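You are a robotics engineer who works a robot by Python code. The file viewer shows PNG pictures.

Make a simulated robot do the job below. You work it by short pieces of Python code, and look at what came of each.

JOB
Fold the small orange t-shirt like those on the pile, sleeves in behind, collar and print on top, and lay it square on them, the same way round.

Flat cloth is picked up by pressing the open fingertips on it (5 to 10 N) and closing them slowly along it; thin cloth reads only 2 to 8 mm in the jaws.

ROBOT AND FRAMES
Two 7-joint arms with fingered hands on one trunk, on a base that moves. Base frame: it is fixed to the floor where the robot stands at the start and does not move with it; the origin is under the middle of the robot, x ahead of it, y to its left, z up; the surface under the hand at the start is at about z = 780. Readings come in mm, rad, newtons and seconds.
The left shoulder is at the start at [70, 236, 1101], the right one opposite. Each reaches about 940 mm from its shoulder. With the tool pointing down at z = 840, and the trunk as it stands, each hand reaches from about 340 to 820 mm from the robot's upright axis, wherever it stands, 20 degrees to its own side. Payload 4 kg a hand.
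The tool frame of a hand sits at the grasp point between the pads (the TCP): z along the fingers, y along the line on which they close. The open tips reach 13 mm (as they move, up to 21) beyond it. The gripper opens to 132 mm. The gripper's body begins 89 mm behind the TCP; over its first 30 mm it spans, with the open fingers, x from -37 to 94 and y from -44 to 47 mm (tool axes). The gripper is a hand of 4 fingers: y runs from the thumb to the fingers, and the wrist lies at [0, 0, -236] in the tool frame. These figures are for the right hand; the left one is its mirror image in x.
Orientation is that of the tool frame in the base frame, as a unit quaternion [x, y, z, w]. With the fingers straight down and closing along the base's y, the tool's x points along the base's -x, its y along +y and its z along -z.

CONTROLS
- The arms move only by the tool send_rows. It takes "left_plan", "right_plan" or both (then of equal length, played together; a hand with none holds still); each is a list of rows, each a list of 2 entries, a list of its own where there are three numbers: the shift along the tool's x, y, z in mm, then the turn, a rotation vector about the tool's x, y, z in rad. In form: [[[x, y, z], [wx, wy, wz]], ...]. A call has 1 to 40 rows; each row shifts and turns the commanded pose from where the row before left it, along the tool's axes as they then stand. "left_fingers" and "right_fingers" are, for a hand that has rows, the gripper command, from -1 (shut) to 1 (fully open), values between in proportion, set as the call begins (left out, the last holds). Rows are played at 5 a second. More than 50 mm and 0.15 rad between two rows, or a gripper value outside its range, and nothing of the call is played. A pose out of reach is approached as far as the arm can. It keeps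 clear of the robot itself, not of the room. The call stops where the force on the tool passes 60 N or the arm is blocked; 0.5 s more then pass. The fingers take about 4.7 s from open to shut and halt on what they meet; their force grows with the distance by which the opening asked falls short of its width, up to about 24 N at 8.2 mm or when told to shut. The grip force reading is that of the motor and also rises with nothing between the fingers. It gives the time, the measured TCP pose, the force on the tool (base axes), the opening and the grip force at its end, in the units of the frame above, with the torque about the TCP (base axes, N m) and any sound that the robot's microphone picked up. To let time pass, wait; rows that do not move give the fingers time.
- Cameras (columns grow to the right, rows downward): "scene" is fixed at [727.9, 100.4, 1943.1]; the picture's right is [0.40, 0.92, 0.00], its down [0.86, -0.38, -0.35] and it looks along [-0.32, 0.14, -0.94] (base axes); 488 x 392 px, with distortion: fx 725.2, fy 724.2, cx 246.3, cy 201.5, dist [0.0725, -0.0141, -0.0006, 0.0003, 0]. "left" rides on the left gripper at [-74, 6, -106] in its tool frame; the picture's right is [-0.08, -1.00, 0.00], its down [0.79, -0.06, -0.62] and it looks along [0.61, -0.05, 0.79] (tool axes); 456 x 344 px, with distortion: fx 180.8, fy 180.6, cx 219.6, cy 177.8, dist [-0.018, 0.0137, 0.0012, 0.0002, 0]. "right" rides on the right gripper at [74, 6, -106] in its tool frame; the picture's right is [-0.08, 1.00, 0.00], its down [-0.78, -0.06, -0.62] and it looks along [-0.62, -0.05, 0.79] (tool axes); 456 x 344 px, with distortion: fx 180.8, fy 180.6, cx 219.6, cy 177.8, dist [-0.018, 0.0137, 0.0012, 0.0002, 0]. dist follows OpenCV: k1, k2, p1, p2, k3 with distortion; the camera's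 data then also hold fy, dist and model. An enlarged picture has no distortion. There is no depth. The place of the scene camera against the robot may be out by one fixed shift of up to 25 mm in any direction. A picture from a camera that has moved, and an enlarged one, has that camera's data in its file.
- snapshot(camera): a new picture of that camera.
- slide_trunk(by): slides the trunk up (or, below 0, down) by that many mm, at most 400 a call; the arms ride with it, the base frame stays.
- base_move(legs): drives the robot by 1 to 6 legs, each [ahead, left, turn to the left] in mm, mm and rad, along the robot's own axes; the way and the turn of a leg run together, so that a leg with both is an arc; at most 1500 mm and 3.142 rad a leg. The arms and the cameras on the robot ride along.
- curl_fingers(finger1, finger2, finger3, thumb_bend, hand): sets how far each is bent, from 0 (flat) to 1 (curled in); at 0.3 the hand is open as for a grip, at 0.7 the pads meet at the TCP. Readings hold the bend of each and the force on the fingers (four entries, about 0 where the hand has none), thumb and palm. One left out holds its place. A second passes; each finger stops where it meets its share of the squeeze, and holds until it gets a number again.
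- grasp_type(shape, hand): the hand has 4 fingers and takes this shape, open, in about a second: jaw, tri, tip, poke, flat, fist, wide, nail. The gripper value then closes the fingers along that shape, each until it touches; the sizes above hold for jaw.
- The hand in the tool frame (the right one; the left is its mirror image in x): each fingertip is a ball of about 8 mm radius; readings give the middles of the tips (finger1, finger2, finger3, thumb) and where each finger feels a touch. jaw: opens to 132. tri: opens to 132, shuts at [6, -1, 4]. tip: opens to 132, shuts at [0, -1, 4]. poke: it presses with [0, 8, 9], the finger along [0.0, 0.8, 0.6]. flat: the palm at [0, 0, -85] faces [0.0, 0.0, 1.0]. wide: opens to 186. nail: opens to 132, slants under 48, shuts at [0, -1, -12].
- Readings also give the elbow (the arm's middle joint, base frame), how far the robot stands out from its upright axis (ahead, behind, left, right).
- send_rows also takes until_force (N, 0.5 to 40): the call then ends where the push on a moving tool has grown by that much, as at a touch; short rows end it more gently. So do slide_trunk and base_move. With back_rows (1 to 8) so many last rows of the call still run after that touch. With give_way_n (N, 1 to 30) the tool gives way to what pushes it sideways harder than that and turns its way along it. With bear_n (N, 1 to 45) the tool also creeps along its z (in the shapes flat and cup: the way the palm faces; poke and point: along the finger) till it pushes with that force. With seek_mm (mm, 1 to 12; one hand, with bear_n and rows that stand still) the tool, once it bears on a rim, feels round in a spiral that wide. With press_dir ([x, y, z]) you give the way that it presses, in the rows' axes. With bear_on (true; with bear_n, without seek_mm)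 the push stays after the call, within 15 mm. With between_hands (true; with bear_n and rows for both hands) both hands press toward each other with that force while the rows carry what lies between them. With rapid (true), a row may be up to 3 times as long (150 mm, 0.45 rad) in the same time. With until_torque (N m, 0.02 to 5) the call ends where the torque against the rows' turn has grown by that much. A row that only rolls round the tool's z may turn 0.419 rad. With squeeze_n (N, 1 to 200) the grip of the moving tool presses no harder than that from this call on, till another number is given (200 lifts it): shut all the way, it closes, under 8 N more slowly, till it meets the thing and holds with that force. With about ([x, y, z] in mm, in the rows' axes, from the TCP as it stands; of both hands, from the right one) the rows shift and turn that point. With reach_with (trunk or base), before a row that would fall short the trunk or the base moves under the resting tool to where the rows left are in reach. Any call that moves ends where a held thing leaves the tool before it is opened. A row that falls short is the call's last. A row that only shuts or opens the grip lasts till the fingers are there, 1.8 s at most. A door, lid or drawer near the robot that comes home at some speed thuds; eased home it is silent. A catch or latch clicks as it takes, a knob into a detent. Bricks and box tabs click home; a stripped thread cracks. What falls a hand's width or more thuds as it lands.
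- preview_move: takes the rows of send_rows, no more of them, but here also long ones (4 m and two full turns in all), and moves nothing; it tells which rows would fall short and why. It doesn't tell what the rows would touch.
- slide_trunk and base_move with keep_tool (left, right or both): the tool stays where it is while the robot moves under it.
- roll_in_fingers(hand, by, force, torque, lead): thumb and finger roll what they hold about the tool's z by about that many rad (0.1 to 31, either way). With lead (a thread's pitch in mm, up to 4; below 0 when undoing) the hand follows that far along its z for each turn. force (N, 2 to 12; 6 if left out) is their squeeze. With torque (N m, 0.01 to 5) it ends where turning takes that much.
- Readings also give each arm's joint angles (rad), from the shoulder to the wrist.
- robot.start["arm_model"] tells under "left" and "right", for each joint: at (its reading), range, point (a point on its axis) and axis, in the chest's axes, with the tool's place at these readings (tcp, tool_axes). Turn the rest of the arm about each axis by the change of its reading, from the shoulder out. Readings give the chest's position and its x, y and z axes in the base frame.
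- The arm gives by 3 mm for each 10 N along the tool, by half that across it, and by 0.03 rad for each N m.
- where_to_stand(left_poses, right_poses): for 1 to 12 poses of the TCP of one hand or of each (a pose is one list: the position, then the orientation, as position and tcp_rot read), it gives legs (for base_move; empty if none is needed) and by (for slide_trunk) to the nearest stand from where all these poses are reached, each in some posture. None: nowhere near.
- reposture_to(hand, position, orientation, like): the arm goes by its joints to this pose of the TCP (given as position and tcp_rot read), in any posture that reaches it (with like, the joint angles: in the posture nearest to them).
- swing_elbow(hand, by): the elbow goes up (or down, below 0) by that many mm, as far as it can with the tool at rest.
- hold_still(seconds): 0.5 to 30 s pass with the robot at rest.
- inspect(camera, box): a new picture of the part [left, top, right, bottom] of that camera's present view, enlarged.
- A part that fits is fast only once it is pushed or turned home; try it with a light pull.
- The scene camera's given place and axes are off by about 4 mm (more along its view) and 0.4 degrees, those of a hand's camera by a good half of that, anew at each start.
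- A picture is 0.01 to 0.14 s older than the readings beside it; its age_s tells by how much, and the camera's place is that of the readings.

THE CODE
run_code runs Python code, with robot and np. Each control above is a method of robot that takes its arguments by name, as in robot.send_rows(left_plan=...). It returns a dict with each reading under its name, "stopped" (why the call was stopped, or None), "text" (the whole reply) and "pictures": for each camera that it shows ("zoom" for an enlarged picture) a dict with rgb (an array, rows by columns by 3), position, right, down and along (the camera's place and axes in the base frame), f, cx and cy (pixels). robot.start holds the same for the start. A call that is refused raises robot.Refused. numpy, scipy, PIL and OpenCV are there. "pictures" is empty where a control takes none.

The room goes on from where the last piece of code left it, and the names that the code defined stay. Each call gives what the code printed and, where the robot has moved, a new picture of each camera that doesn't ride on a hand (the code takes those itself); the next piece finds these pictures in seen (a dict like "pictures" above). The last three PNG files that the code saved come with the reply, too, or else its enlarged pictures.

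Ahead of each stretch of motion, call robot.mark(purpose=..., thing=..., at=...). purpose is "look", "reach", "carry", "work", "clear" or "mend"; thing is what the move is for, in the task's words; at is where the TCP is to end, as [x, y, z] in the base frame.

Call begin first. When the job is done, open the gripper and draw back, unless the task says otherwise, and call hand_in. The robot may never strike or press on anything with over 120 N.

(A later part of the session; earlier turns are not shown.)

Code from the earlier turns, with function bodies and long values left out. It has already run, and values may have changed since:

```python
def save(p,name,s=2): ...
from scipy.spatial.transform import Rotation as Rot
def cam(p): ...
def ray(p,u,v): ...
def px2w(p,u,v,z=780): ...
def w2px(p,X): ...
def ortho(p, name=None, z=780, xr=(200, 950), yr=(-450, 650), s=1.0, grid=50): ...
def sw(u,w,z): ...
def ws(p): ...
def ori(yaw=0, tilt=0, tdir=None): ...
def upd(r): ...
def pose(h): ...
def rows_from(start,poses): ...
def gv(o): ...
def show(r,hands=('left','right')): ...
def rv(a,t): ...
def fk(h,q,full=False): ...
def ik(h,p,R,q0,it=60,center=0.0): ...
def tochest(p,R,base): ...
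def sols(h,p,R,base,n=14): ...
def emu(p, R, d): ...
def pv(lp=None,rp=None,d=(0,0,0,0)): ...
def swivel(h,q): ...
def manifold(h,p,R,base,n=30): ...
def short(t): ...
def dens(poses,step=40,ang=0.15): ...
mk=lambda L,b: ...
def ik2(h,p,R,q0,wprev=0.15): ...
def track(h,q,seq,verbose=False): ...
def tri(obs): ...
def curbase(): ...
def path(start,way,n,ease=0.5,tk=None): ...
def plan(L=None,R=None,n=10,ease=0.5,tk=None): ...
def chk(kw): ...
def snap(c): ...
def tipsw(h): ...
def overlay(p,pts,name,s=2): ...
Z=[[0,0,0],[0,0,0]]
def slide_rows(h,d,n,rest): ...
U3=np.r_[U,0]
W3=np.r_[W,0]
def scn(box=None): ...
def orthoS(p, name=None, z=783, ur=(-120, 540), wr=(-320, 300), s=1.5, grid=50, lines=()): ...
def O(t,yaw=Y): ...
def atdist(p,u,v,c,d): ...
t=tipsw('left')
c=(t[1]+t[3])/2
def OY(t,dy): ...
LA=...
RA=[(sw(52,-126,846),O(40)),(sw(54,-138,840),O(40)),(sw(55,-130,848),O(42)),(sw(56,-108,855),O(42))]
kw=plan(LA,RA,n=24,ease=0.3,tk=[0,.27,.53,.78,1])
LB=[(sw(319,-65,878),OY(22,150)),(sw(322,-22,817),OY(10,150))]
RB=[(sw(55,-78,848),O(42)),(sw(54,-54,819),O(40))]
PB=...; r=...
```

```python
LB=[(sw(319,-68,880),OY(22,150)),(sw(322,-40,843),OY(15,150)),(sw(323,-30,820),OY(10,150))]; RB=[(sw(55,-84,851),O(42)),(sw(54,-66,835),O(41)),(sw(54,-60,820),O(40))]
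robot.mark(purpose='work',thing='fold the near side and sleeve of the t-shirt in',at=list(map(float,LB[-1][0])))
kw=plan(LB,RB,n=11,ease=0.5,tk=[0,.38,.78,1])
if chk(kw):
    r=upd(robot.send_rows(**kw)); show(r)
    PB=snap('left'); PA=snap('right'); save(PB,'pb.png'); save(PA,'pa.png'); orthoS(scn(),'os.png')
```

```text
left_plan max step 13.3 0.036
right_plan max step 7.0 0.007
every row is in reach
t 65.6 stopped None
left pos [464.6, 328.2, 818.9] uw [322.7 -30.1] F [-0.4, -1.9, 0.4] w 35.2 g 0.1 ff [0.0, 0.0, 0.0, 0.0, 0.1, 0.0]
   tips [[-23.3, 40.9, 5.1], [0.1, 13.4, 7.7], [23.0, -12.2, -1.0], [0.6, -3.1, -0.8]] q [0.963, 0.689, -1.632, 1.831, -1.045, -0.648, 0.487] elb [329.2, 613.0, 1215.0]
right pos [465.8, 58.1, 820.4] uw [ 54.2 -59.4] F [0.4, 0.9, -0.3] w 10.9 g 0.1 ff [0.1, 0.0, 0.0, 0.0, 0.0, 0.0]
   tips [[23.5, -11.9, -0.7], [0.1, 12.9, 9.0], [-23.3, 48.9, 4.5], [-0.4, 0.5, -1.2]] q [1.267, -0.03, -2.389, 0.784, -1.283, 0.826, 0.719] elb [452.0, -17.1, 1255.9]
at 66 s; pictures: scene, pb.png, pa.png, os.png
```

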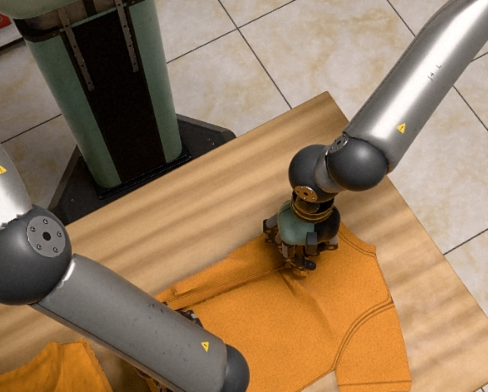

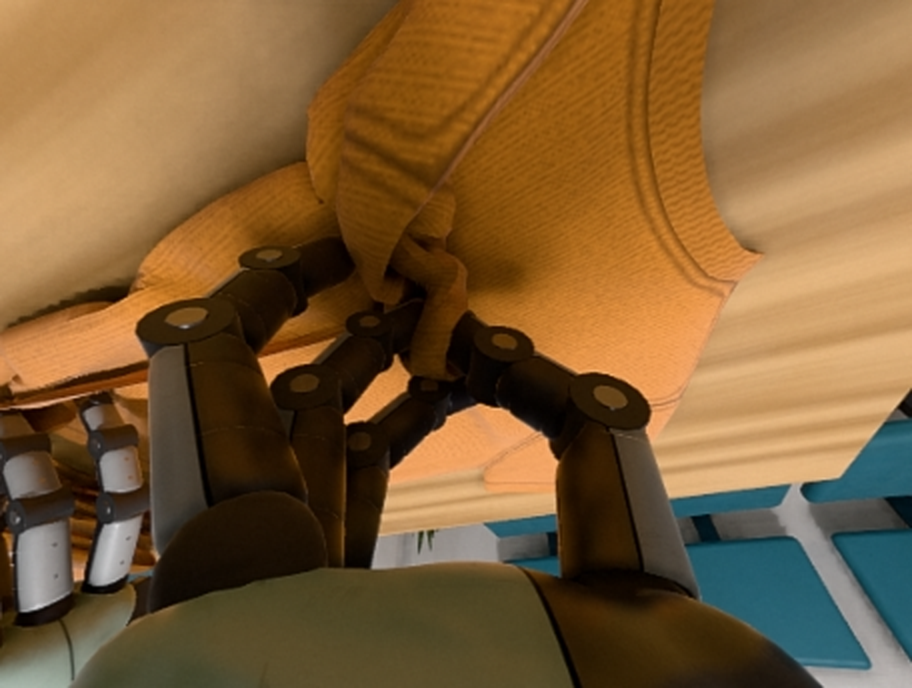

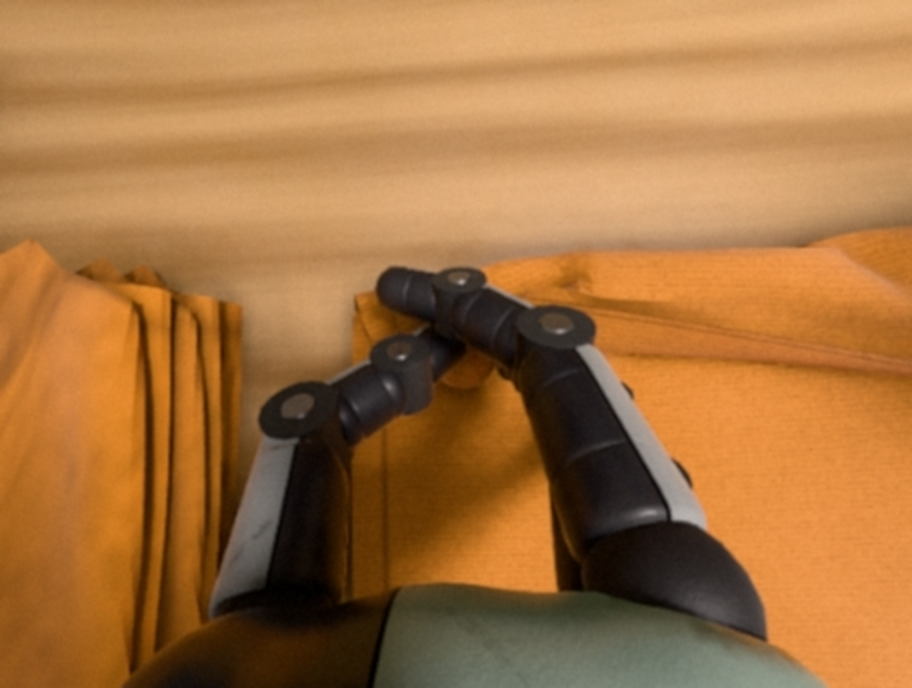

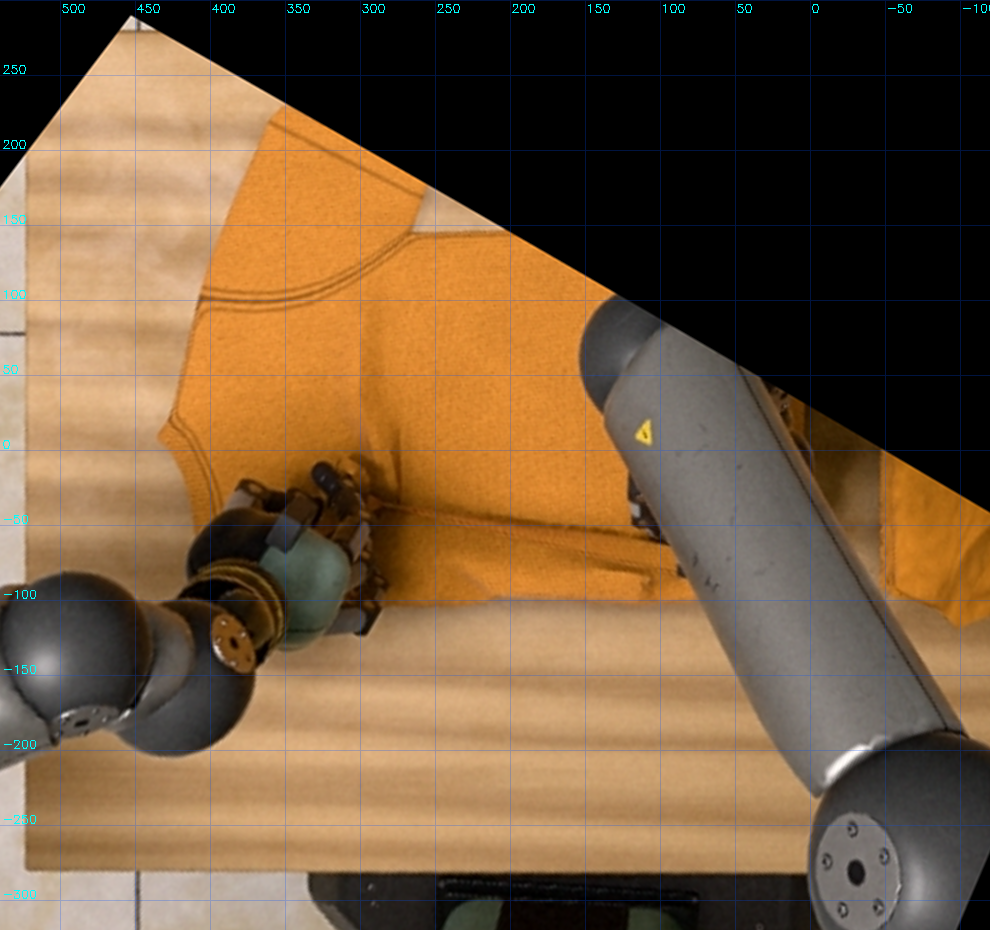

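```python
print('hem fold',ws(px2w(PA,178.5,147,787)),[ws(px2w(PA,u,v,790)).round() for u,v in [(250,130),(330,124),(440,115)]])
print('left fold',[ws(px2w(PB,u,v,790)).round() for u,v in [(200,2),(154,55),(152,82),(70,135)]])
robot.mark(purpose='clear',thing='near flap of the t-shirt',at=list(map(float,sw(323,-10,880))))
pl,Rl=pose('left'); pr,Rr=pose('right')
kw=plan([(pl+[0,0,3],Rl),(sw(323,-22,835),OY(8,150)),(sw(323,-5,885),OY(3,130))],[(pr+[0,0,2],Rr),(sw(52,-50,835),O(36)),(sw(50,-30,880),O(18))],n=13,ease=0,tk=[0,.42,.66,1])
if chk(kw):
    r=upd(robot.send_rows(**kw,left_fingers=gv(50),right_fingers=gv(50))); show(r); print(r['left_shape'],r['right_shape'])
    PB=snap('left'); PA=snap('right'); save(PB,'pb.png'); save(PA,'pa.png'); orthoS(scn(),'os.png')
```

```text
hem fold [ 16.69900993 -84.54308496] [array([ 82., -94.]), array([151., -94.]), array([238., -95.])]
left fold [array([ 350., -109.]), array([ 315., -102.]), array([304., -91.]), array([217., -88.])]
left_plan max step 15.4 0.081
right_plan max step 14.1 0.071
every row is in reach
t 70.1 stopped None
left pos [489.1, 330.4, 885.0] uw [322.1  -5.5] F [-0.1, -0.3, 0.4] w 48.6 g 0.1 ff [0.1, 0.0, 0.1, 0.0, 0.0, 0.0]
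   tips [[-22.7, 32.1, 7.2], [-0.4, 32.6, 4.6], [22.7, 32.0, 4.5], [0.0, -34.4, 4.3]] q [1.215, 0.616, -1.689, 1.819, -1.272, -0.389, 0.342] elb [375.9, 594.0, 1273.0]
right pos [494.7, 57.3, 878.9] uw [ 50.1 -30.8] F [0.2, -0.4, -0.6] w 49.0 g 0.0 ff [0.1, 0.0, 0.1, 0.1, 0.0, 0.0]
   tips [[23.5, 33.6, 6.0], [-0.2, 33.5, 5.3], [-23.1, 32.9, 5.4], [0.0, -35.2, 3.8]] q [1.466, 0.354, -2.079, 1.503, -1.161, 0.218, 1.084] elb [465.8, -143.0, 1330.9]
jaw jaw
at 70 s; pictures: scene, pb.png, pa.png, os.png
```

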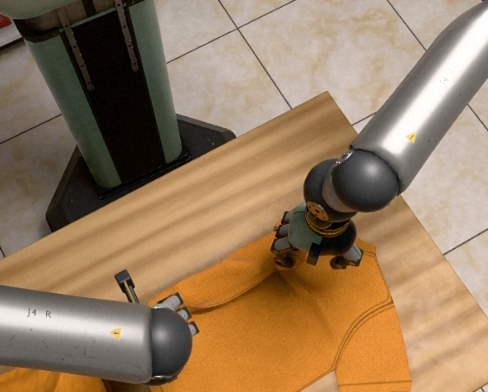

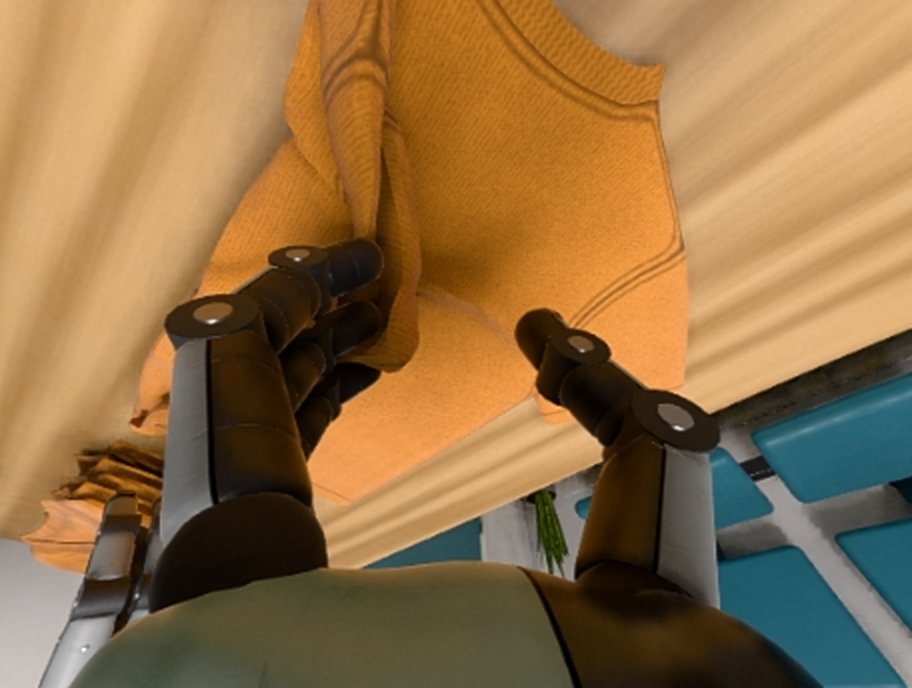

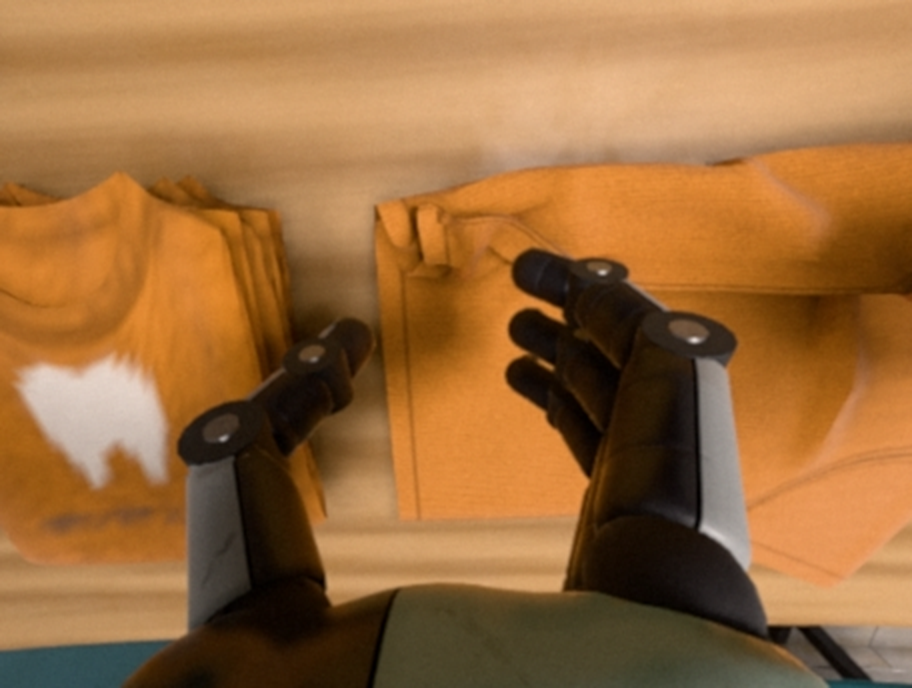

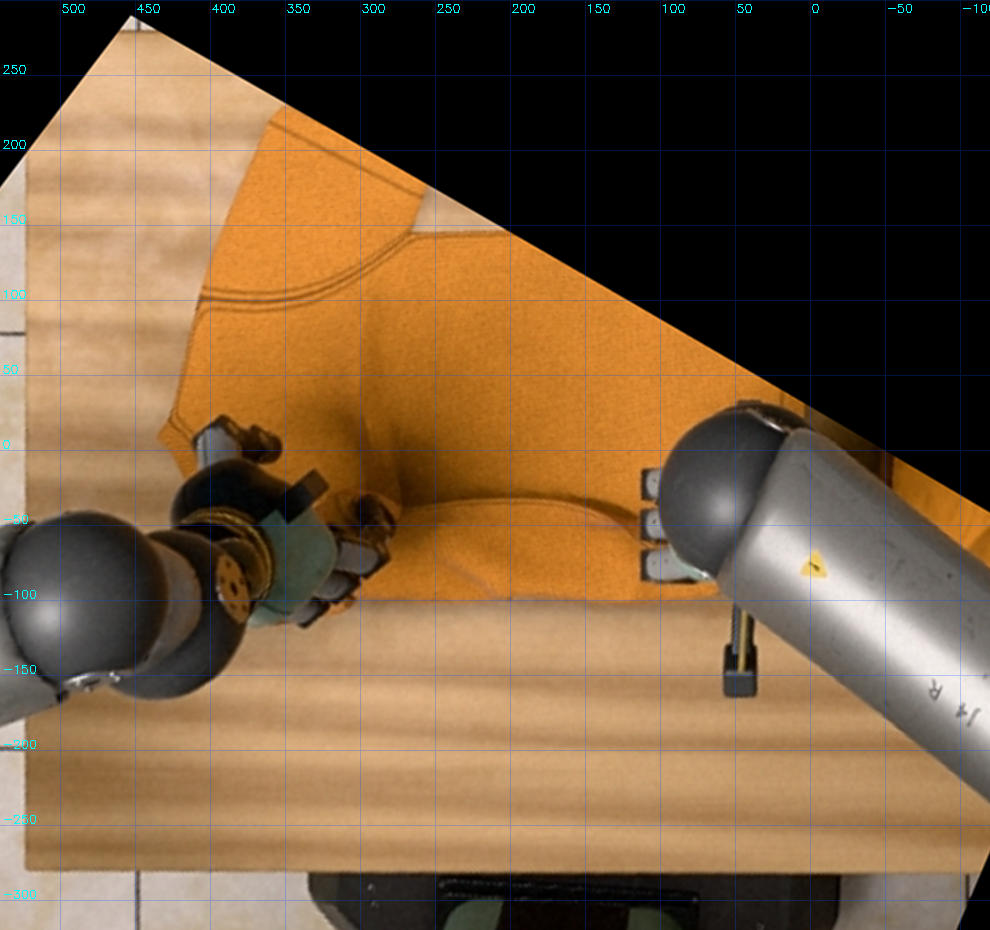

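```python
r=robot.inspect(camera='left',box=[120,90,260,230]); save(r['pictures']['zoom'],'z1.png',2)
r=robot.inspect(camera='right',box=[170,60,330,180]); save(r['pictures']['zoom'],'z2.png',2)
p=scn([230,195,380,315]); save(p,'z3.png',2)
```

```text
at 70 s; pictures: z1.png, z2.png, z3.png
```

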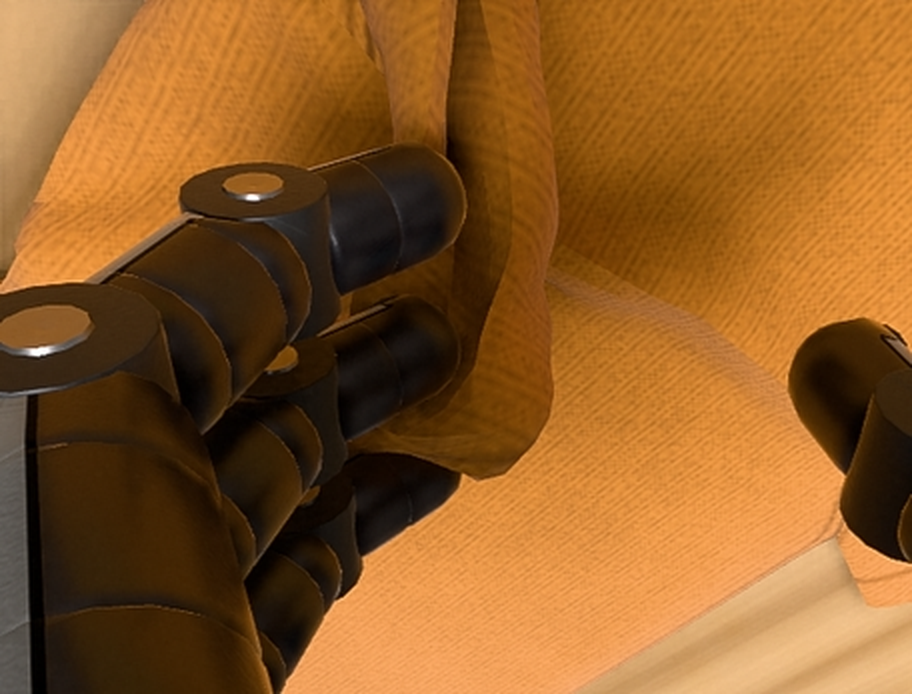

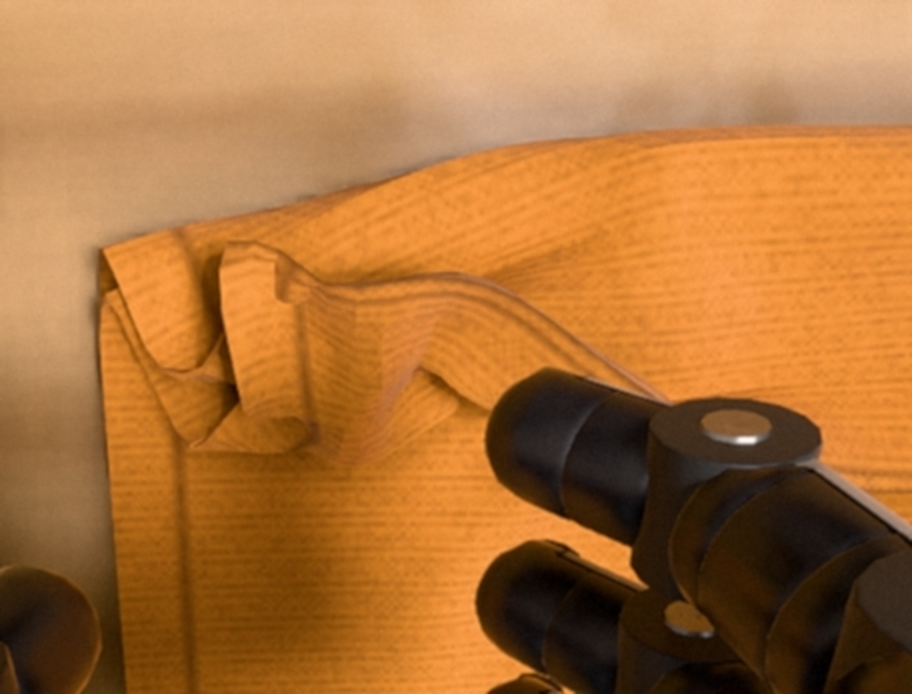

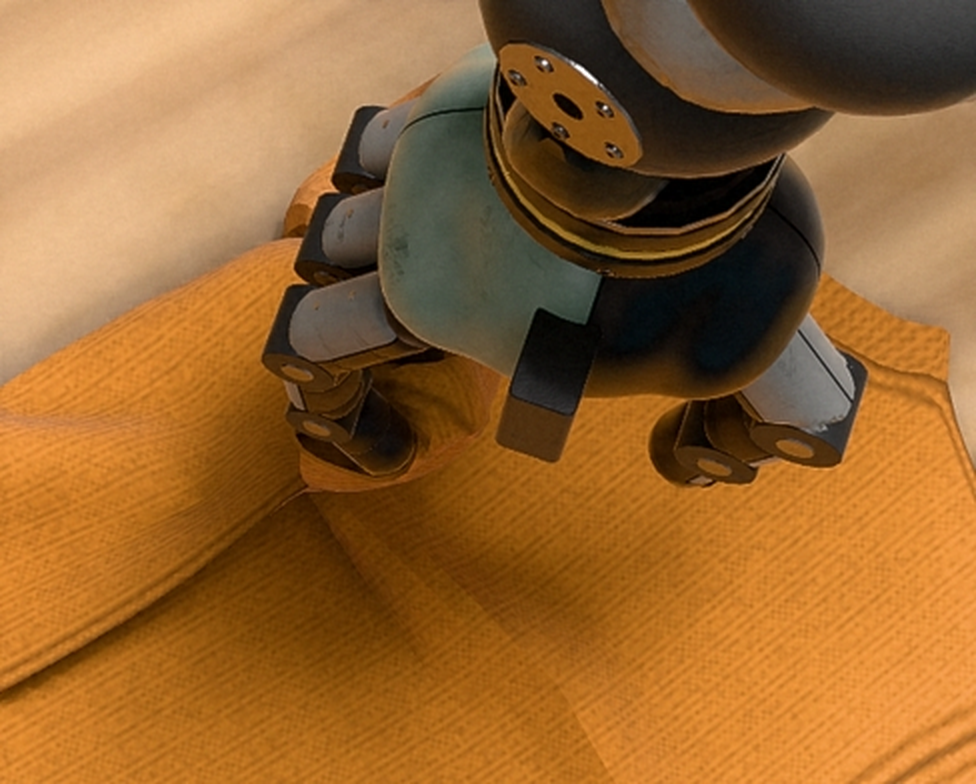

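```python
zl=robot.inspect(camera='left',box=[120,90,260,230])['pictures']['zoom']; zs=p
for a in [(250,238),(275,200),(180,222)]:
    for b in [(152,245),(235,220),(195,243),(150,228)]:
        X,e=tri([(zl,*a),(zs,*b)]); print(a,b,ws(X).round(),X[2],e)
print([ (ws(x).round(),x[2].round()) for x in tipsw('left')])
```

```text
(250, 238) (152, 245) [269.  -5.] 863.2 [18.1, 18.1]
(250, 238) (235, 220) [295.  -5.] 883.1 [2.3, 2.3]
(250, 238) (195, 243) [280.  -2.] 869.3 [8.9, 8.9]
(250, 238) (150, 228) [273. -10.] 869.4 [20.0, 20.0]
(275, 200) (152, 245) [276.  -6.] 847.5 [22.9, 22.9]
(275, 200) (235, 220) [301.  -5.] 868.6 [6.1, 6.1]
(275, 200) (195, 243) [287.  -2.] 853.4 [13.3, 13.3]
(275, 200) (150, 228) [279. -11.] 854.9 [24.6, 24.6]
(180, 222) (152, 245) [261. -17.] 856.7 [4.5, 4.5]
(180, 222) (235, 220) [290. -15.] 881.6 [8.9, 8.9]
(180, 222) (195, 243) [274. -13.] 865.7 [3.9, 3.9]
(180, 222) (150, 228) [265. -21.] 862.4 [7.0, 7.0]
[(array([319., -44.]), np.float64(876.0)), (array([301., -31.]), np.float64(880.0)), (array([284., -15.]), np.float64(881.0)), (array([344.,  21.]), np.float64(881.0))]
at 70 s; pictures: 156_zoom.png
```

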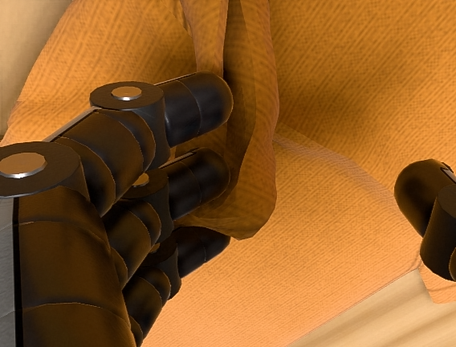

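```python
robot.mark(purpose='mend',thing='near sleeve caught between two fingers',at=list(map(float,sw(332,22,826))))
kw=plan([(sw(328,12,858),OY(2,130)),(sw(332,22,826),OY(0,130))],None,n=6,ease=0.6)
r=upd(robot.send_rows(**kw))
r=upd(robot.curl_fingers(finger3=0.3,hand='left'))
r=upd(robot.send_rows(left_plan=[Z]*3)); show(r,['left'])
PB=snap('left'); save(PB,'pb.png'); p=scn([230,195,380,315]); save(p,'z3.png',2)
```

```text
t 74.2 stopped None
left pos [514.9, 343.0, 826.0] uw [331.7  21.6] F [-0.1, -0.3, 0.3] w 55.4 g 0.0 ff [0.1, 0.0, 0.0, 0.1, 0.0, 0.0]
   tips [[-22.7, 32.1, 7.2], [-0.4, 32.6, 4.6], [22.8, 74.0, 5.0], [0.0, -34.4, 4.3]] q [1.148, 0.538, -1.724, 1.546, -1.183, -0.346, 0.155] elb [381.0, 569.9, 1248.0]
at 75 s; pictures: scene, pb.png, z3.png
```

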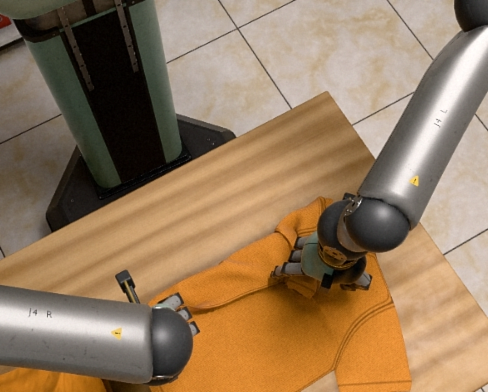

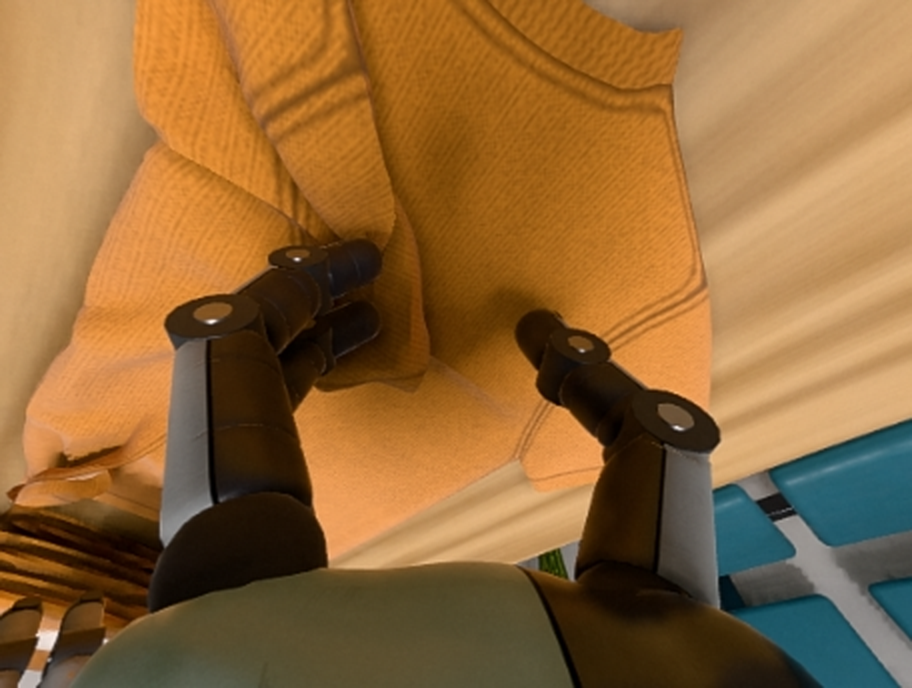

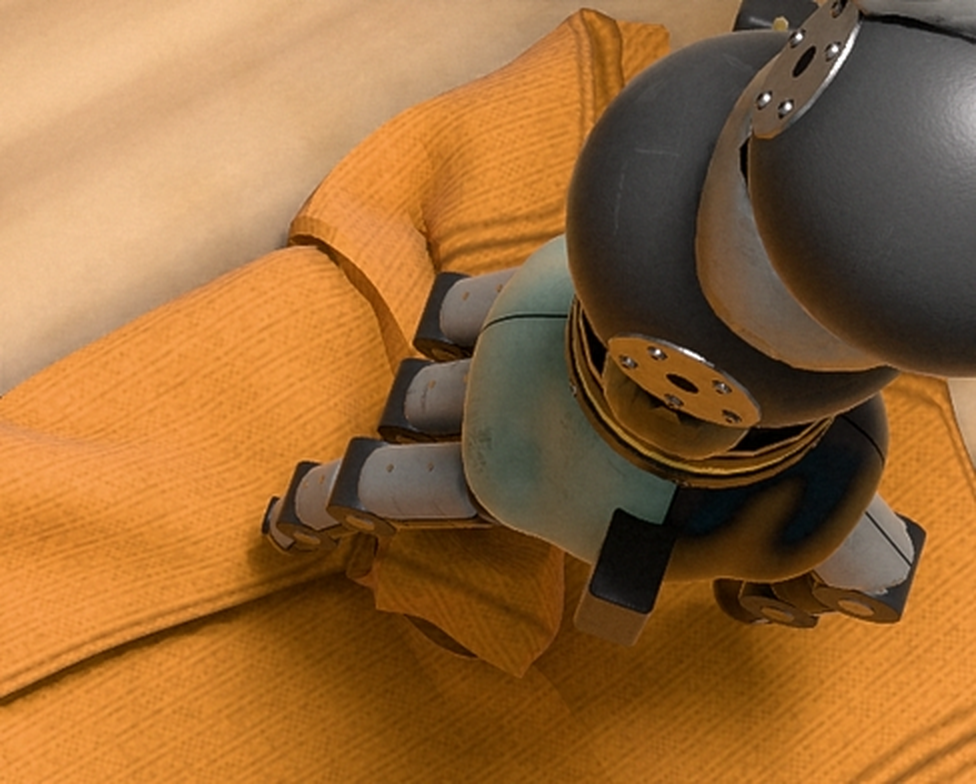

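```python
print('far hem',ws(px2w(PA,199,259.5,783)),'side',ws(px2w(PA,280,259,783)),'sleeve tip',ws(px2w(PA,417,293,783)))
robot.mark(purpose='reach',thing='far sleeve and far hem corner of the t-shirt',at=list(map(float,sw(340,205,797))))
LA=[(sw(332,26,885),OY(0,126)),(sw(338,110,950),OY(0,102)),(sw(342,185,965),OY(0,86))]
RA=[(sw(48,-10,900),OY(12,15)),(sw(45,70,950),OY(4,55)),(sw(42,125,965),OY(0,87))]
for d in (0,-130,-160):
    print(d,short(pv([(p_+[0,0,d],R_) for p_,R_ in LA]+[(sw(342,205,795),OY(0,86))],[(p_+[0,0,d],R_) for p_,R_ in RA]+[(sw(42,130,795),OY(0,87))],(0,0,0,d))))
kw=plan(LA,RA,n=15,ease=0.4,tk=[0,.25,.68,1])
if chk(kw):
    r=upd(robot.send_rows(**kw,left_fingers=gv(44),right_fingers=gv(44))); show(r)
    PB=snap('left'); PA=snap('right'); orthoS(PB,'pb.png'); orthoS(PA,'pa.png'); orthoS(scn(),'os.png')
```

```text
far hem [  3.99187377 143.08510237] side [128.56384441 149.02102022] sleeve tip [349.96687084 229.05109229]
0 every row is in reach
-130 every row is in reach
-160 every row is in reach
left_plan max step 22.9 0.078
right_plan max step 19.7 0.132
every row is in reach
t 78.8 stopped None
left pos [675.9, 371.9, 964.5] uw [342.2 184.8] F [-0.3, -0.5, 0.3] w 44.2 g 0.1 ff [0.0, 0.0, 0.0, 0.0, 0.0, 0.1]
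   tips [[-23.1, 28.9, 5.0], [-0.3, 30.0, 5.3], [22.8, 30.4, 4.3], [0.1, -32.3, 3.5]] q [1.553, 0.34, -1.911, 1.101, -1.248, 0.138, -0.796] elb [436.1, 510.0, 1364.8]
right pos [650.2, 68.0, 965.0] uw [ 43.1 124.9] F [0.0, -0.2, -0.1] w 43.8 g 0.2 ff [0.0, 0.0, 0.0, 0.1, 0.1, 0.0]
   tips [[22.2, 30.0, 4.2], [-0.3, 29.6, 6.0], [-22.9, 30.5, 4.9], [-0.5, -30.6, 3.2]] q [1.726, 0.276, -2.204, 1.377, -1.014, 0.248, -0.454] elb [472.9, -118.0, 1416.0]
at 79 s; pictures: scene, pb.png, pa.png, os.png
```

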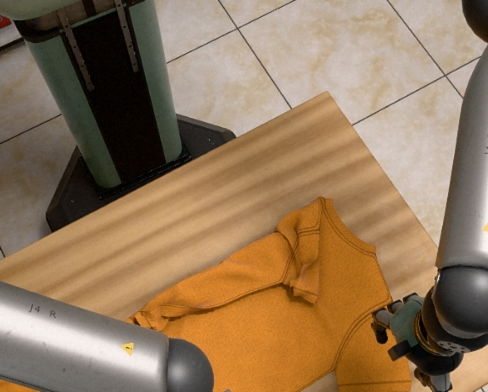

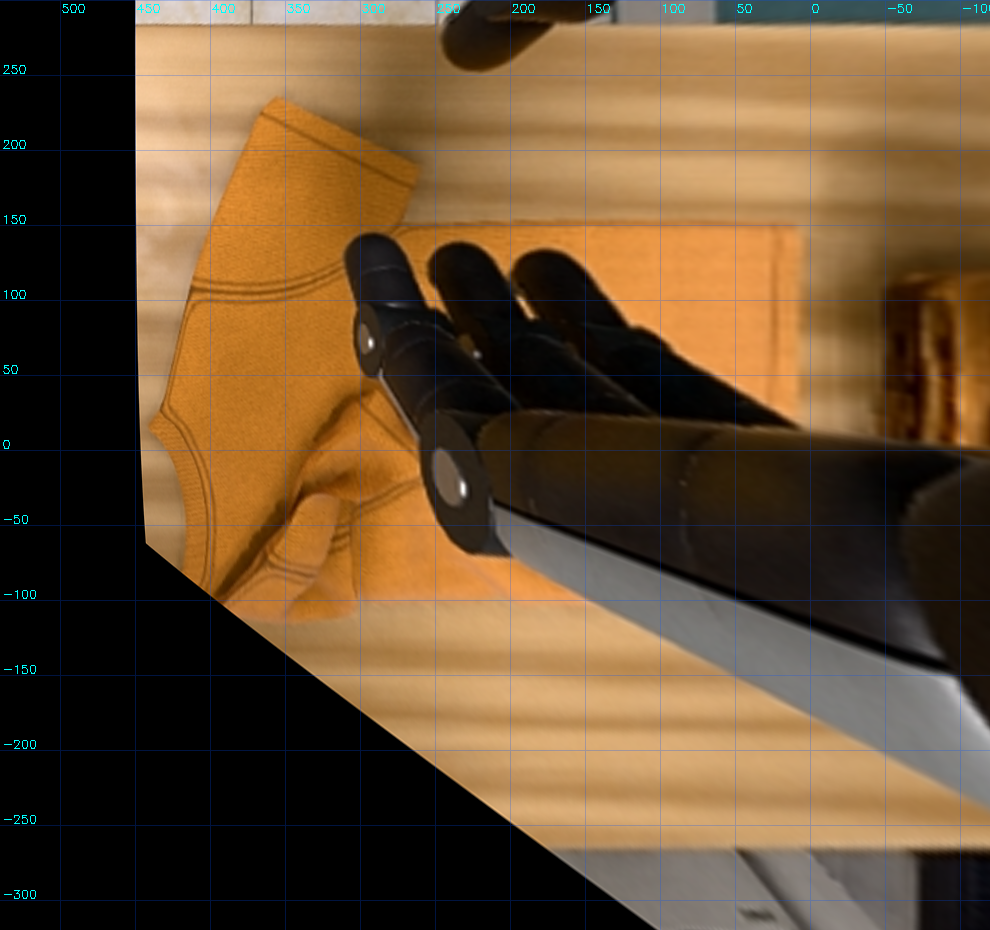

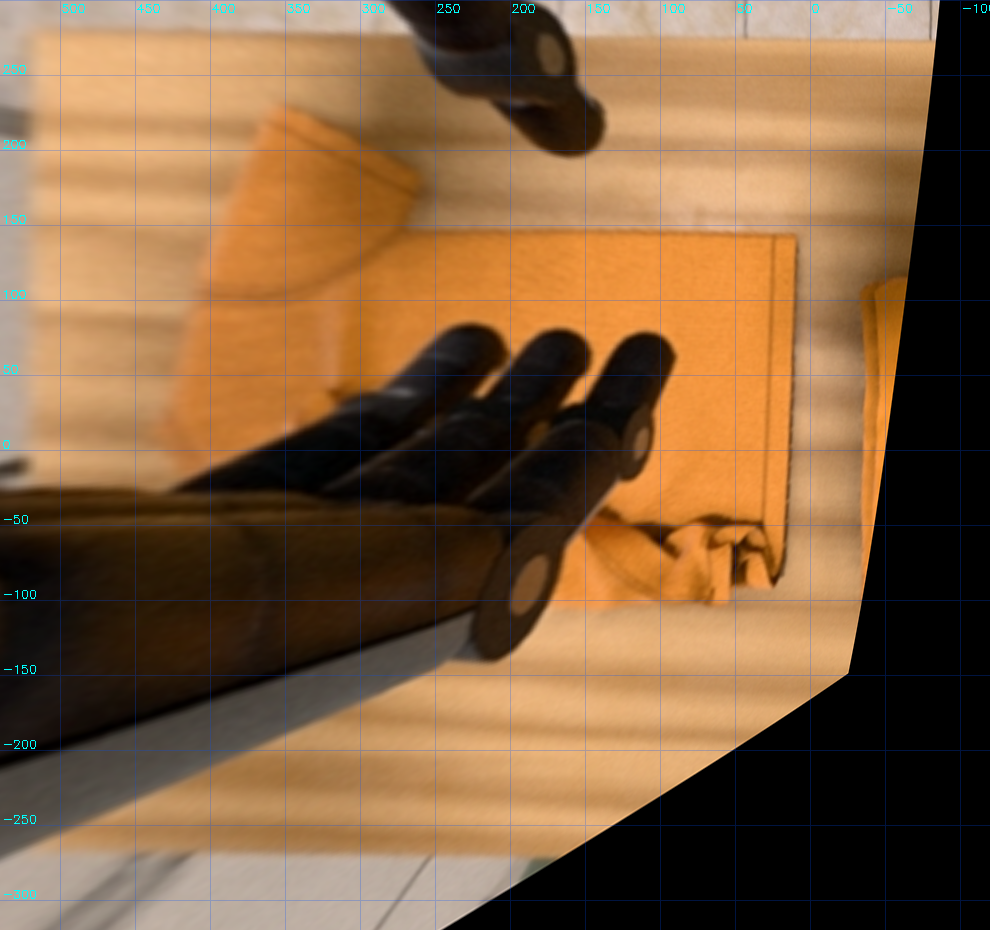

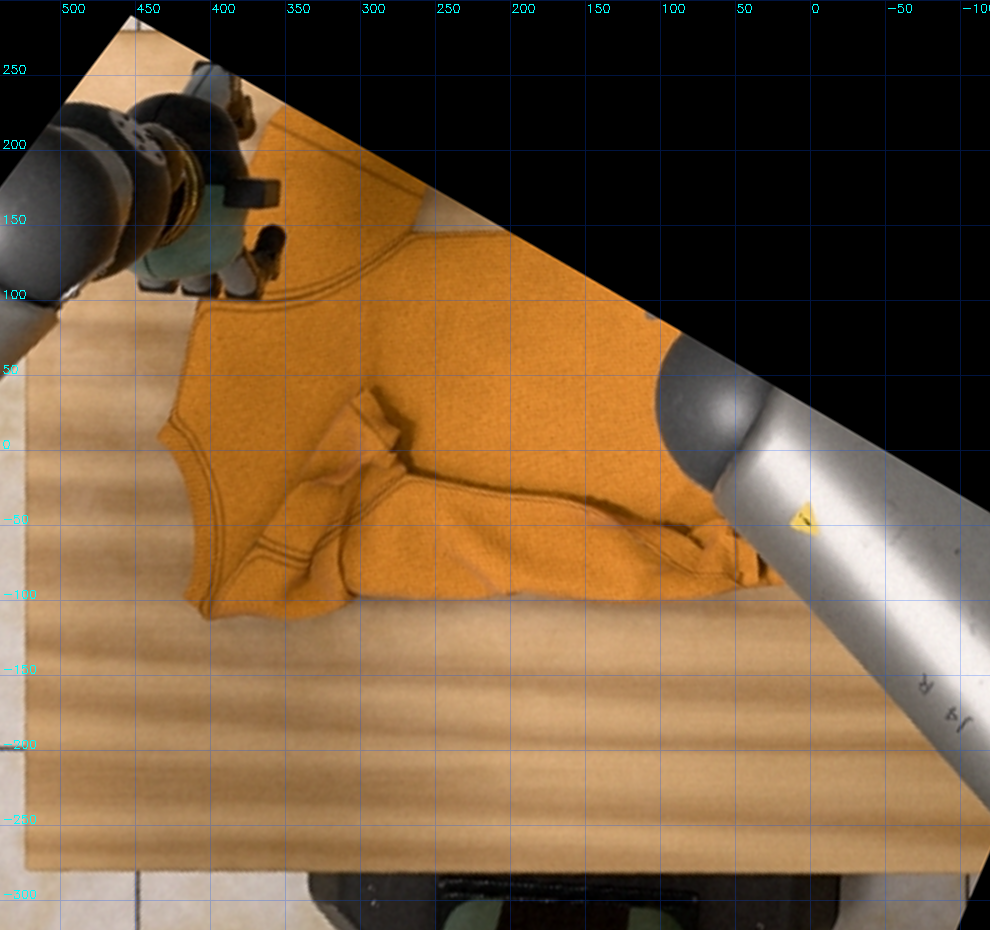

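```python
zs=scn([240,185,380,315]); save(zs,'z3.png',2)
zl=robot.inspect(camera='left',box=[0,0,200,150])['pictures']['zoom']; save(zl,'z1.png',2)
zr=robot.inspect(camera='right',box=[300,40,456,160])['pictures']['zoom']; save(zr,'z2.png',2)
```

```text
at 79 s; pictures: z3.png, z1.png, z2.png
```

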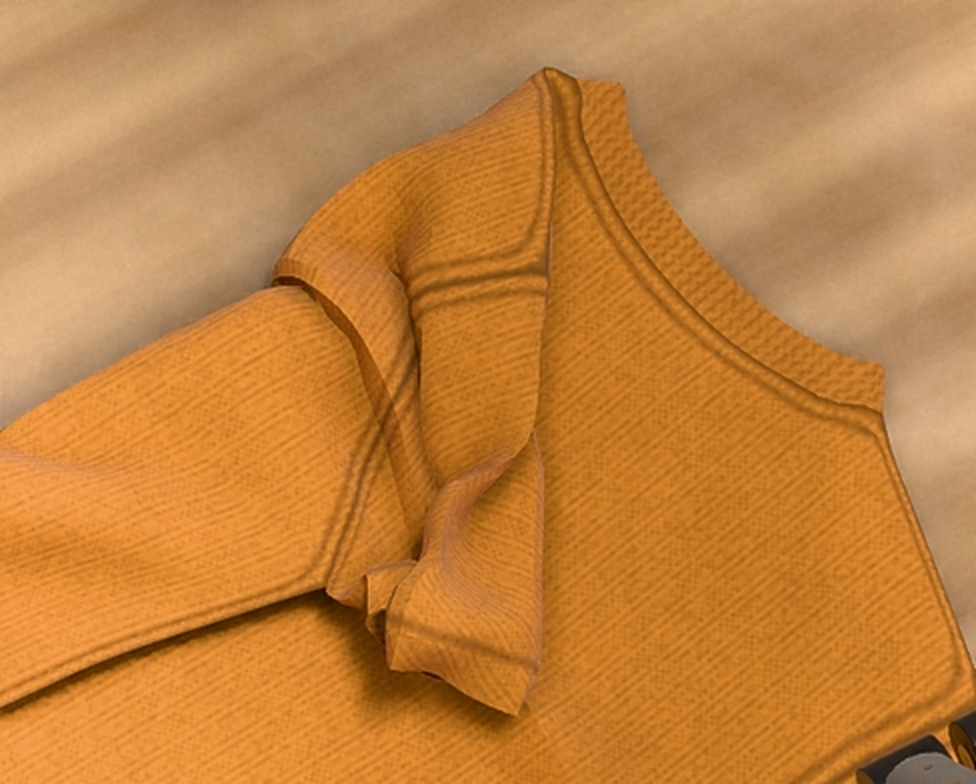

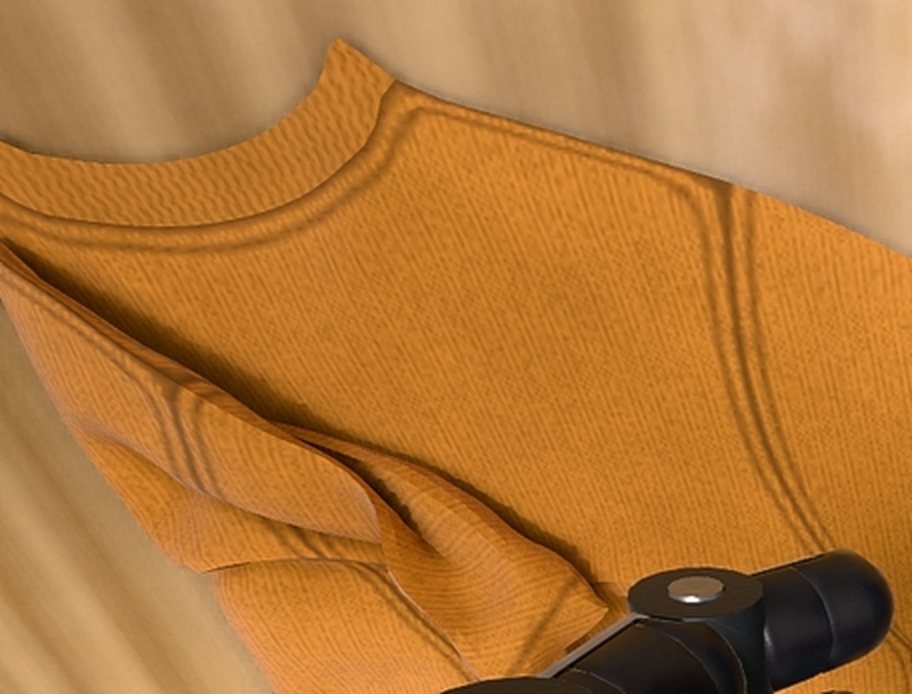

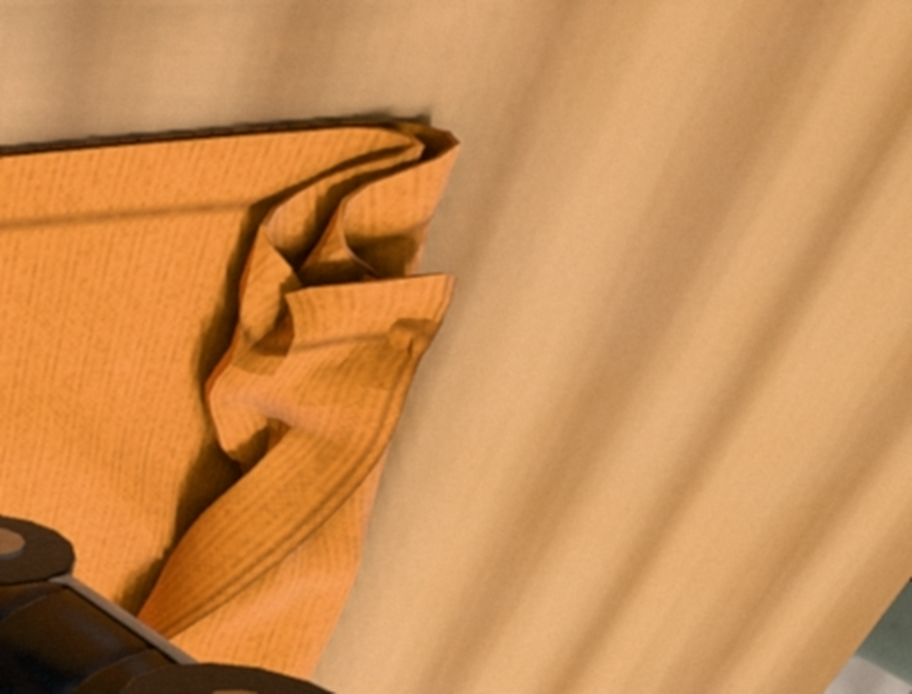

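```python
robot.mark(purpose='mend',thing='pleat across the back of the t-shirt',at=list(map(float,sw(380,-8,797))))
LA=[(sw(372,25,850),OY(0,90)),(sw(380,-8,806),OY(0,92))]
RA=[(sw(170,-25,860),OY(0,87)),(sw(190,-55,810),OY(0,87))]
kw=plan(LA,RA,n=11,ease=0.6,tk=[0,.75,1])
if chk(kw):
    r=upd(robot.send_rows(**kw)); show(r)
    PB=snap('left'); PA=snap('right')
    for h,p in (('left',PB),('right',PA)):
        g=tipsw(h); g[:,2]=785; overlay(p,list(g),h+'.png')
```

```text
left_plan max step 30.4 0.013
right_plan max step 34.2 0.001
every row is in reach
t 82.0 stopped None
left pos [480.6, 388.2, 806.1] uw [380.5  -7.4] F [-0.3, -0.3, 0.2] w 44.2 g 0.1 ff [0.1, 0.0, 0.0, 0.1, 0.0, 0.0]
   tips [[-23.1, 28.9, 5.0], [-0.3, 30.0, 5.3], [22.8, 30.4, 4.3], [0.1, -32.3, 3.5]] q [1.251, 0.632, -1.984, 1.667, -0.986, -0.312, -0.485] elb [373.1, 600.0, 1275.8]
right pos [454.7, 193.5, 809.8] uw [190.  -55.1] F [0.3, -0.3, 0.0] w 43.8 g 0.1 ff [0.1, 0.0, 0.0, 0.0, 0.0, 0.1]
   tips [[22.2, 30.0, 4.2], [-0.3, 29.6, 6.0], [-22.9, 30.5, 4.9], [-0.5, -30.6, 3.2]] q [1.365, 0.03, -2.185, 1.543, -0.949, -0.195, -0.063] elb [465.0, -33.1, 1292.0]
at 82 s; pictures: scene, left.png, right.png
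```

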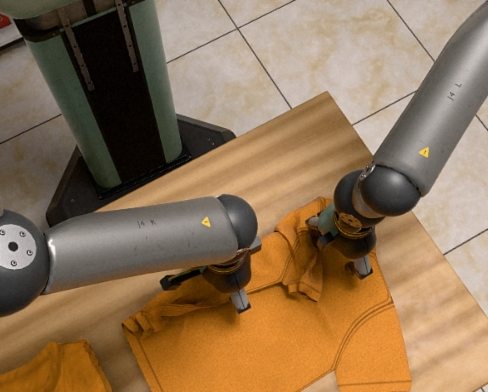

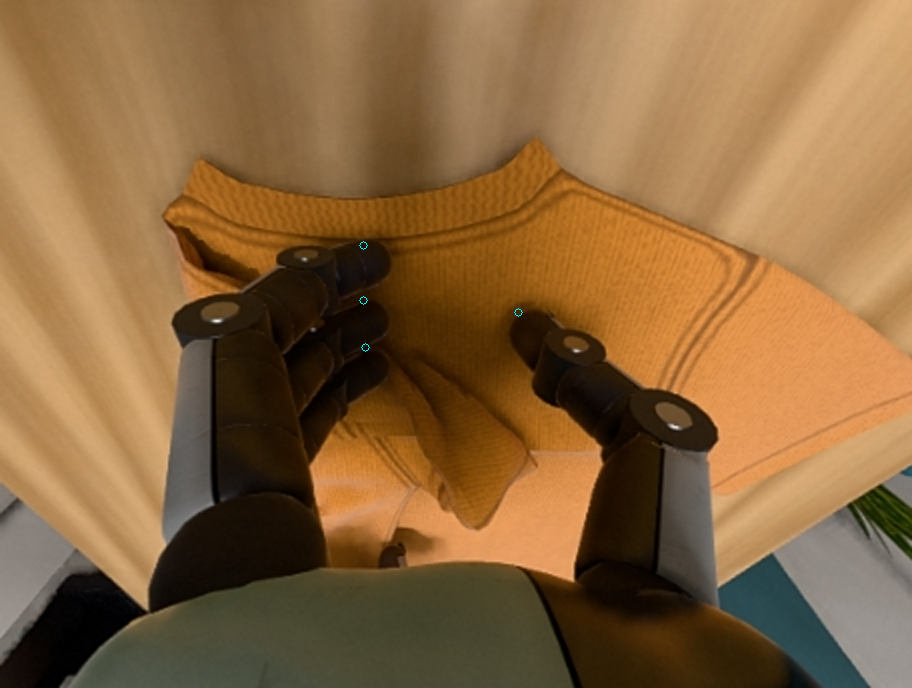

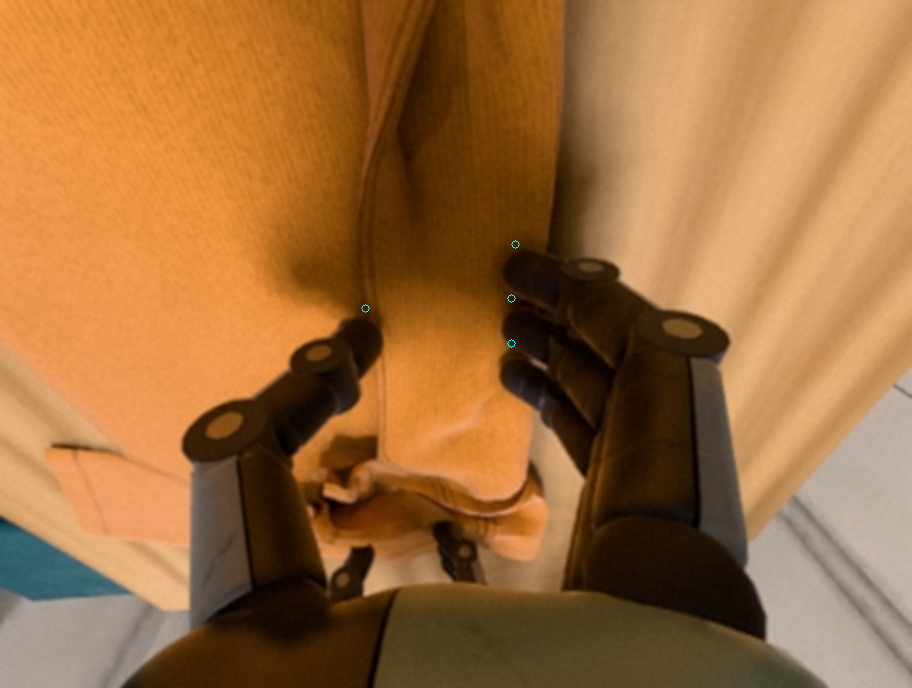

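```python
kw=plan([(sw(380,-8,799),OY(0,92))],[(sw(190,-55,801),OY(0,87))],n=2,ease=0)
r=upd(robot.send_rows(left_plan=kw['left_plan']+[Z]*4,right_plan=kw['right_plan']+[Z]*4,bear_n=5)); show(r)
pl,Rl=pose('left')
kw=plan([(pl+30*U3+17*W3,Rot.from_euler('z',-9,degrees=True)*Rl)],None,n=7,ease=0.6)
r=upd(robot.send_rows(left_plan=kw['left_plan'],right_plan=[Z]*7,bear_n=5)); show(r)
PB=snap('left'); PA=snap('right'); save(PB,'pb.png'); save(PA,'pa.png'); orthoS(scn(),'os.png');
```

```text
t 83.9 stopped None
left pos [480.1, 387.5, 799.7] uw [379.8  -8. ] F [-1.2, 1.1, 6.6] w 44.2 g 0.0 ff [0.0, 0.1, 0.1, 0.0, 0.0, 0.1]
   tips [[-23.1, 28.9, 5.0], [-0.3, 30.0, 5.3], [22.8, 30.4, 4.3], [0.1, -32.3, 3.5]] q [1.237, 0.62, -1.984, 1.644, -0.979, -0.314, -0.487] elb [373.1, 597.0, 1270.8]
right pos [454.0, 194.0, 799.0] uw [190.5 -55.8] F [-0.8, -0.7, 6.2] w 44.2 g 0.0 ff [0.0, 0.1, 0.0, 0.0, 0.0, 0.0]
   tips [[22.2, 30.0, 4.2], [0.2, 30.2, 4.6], [-22.9, 30.5, 4.9], [-0.5, -30.6, 3.2]] q [1.34, 0.033, -2.192, 1.513, -0.923, -0.195, -0.086] elb [463.0, -34.9, 1284.0]
t 85.8 stopped None
left pos [493.8, 419.6, 798.5] uw [410.2   9.3] F [0.0, -1.1, 1.6] w 44.5 g 0.0 ff [0.0, 0.0, 0.0, 0.1, 0.1, 0.0]
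   tips [[-22.9, 30.3, 5.4], [-0.3, 30.0, 5.3], [22.8, 30.4, 4.3], [0.1, -32.3, 3.5]] q [1.267, 0.665, -2.019, 1.609, -0.937, -0.265, -0.714] elb [367.1, 611.0, 1280.9]
right pos [454.2, 194.1, 798.9] uw [190.6 -55.6] F [-0.8, -0.1, 3.3] w 45.1 g 0.0 ff [0.0, 0.0, 0.1, 0.0, 0.0, 0.0]
   tips [[22.2, 30.0, 4.2], [0.2, 30.2, 4.6], [-22.9, 30.5, 4.9], [-0.5, -30.6, 3.2]] q [1.34, 0.033, -2.192, 1.515, -0.925, -0.197, -0.082] elb [463.0, -34.9, 1284.0]
at 86 s; pictures: scene, pb.png, pa.png, os.png
```

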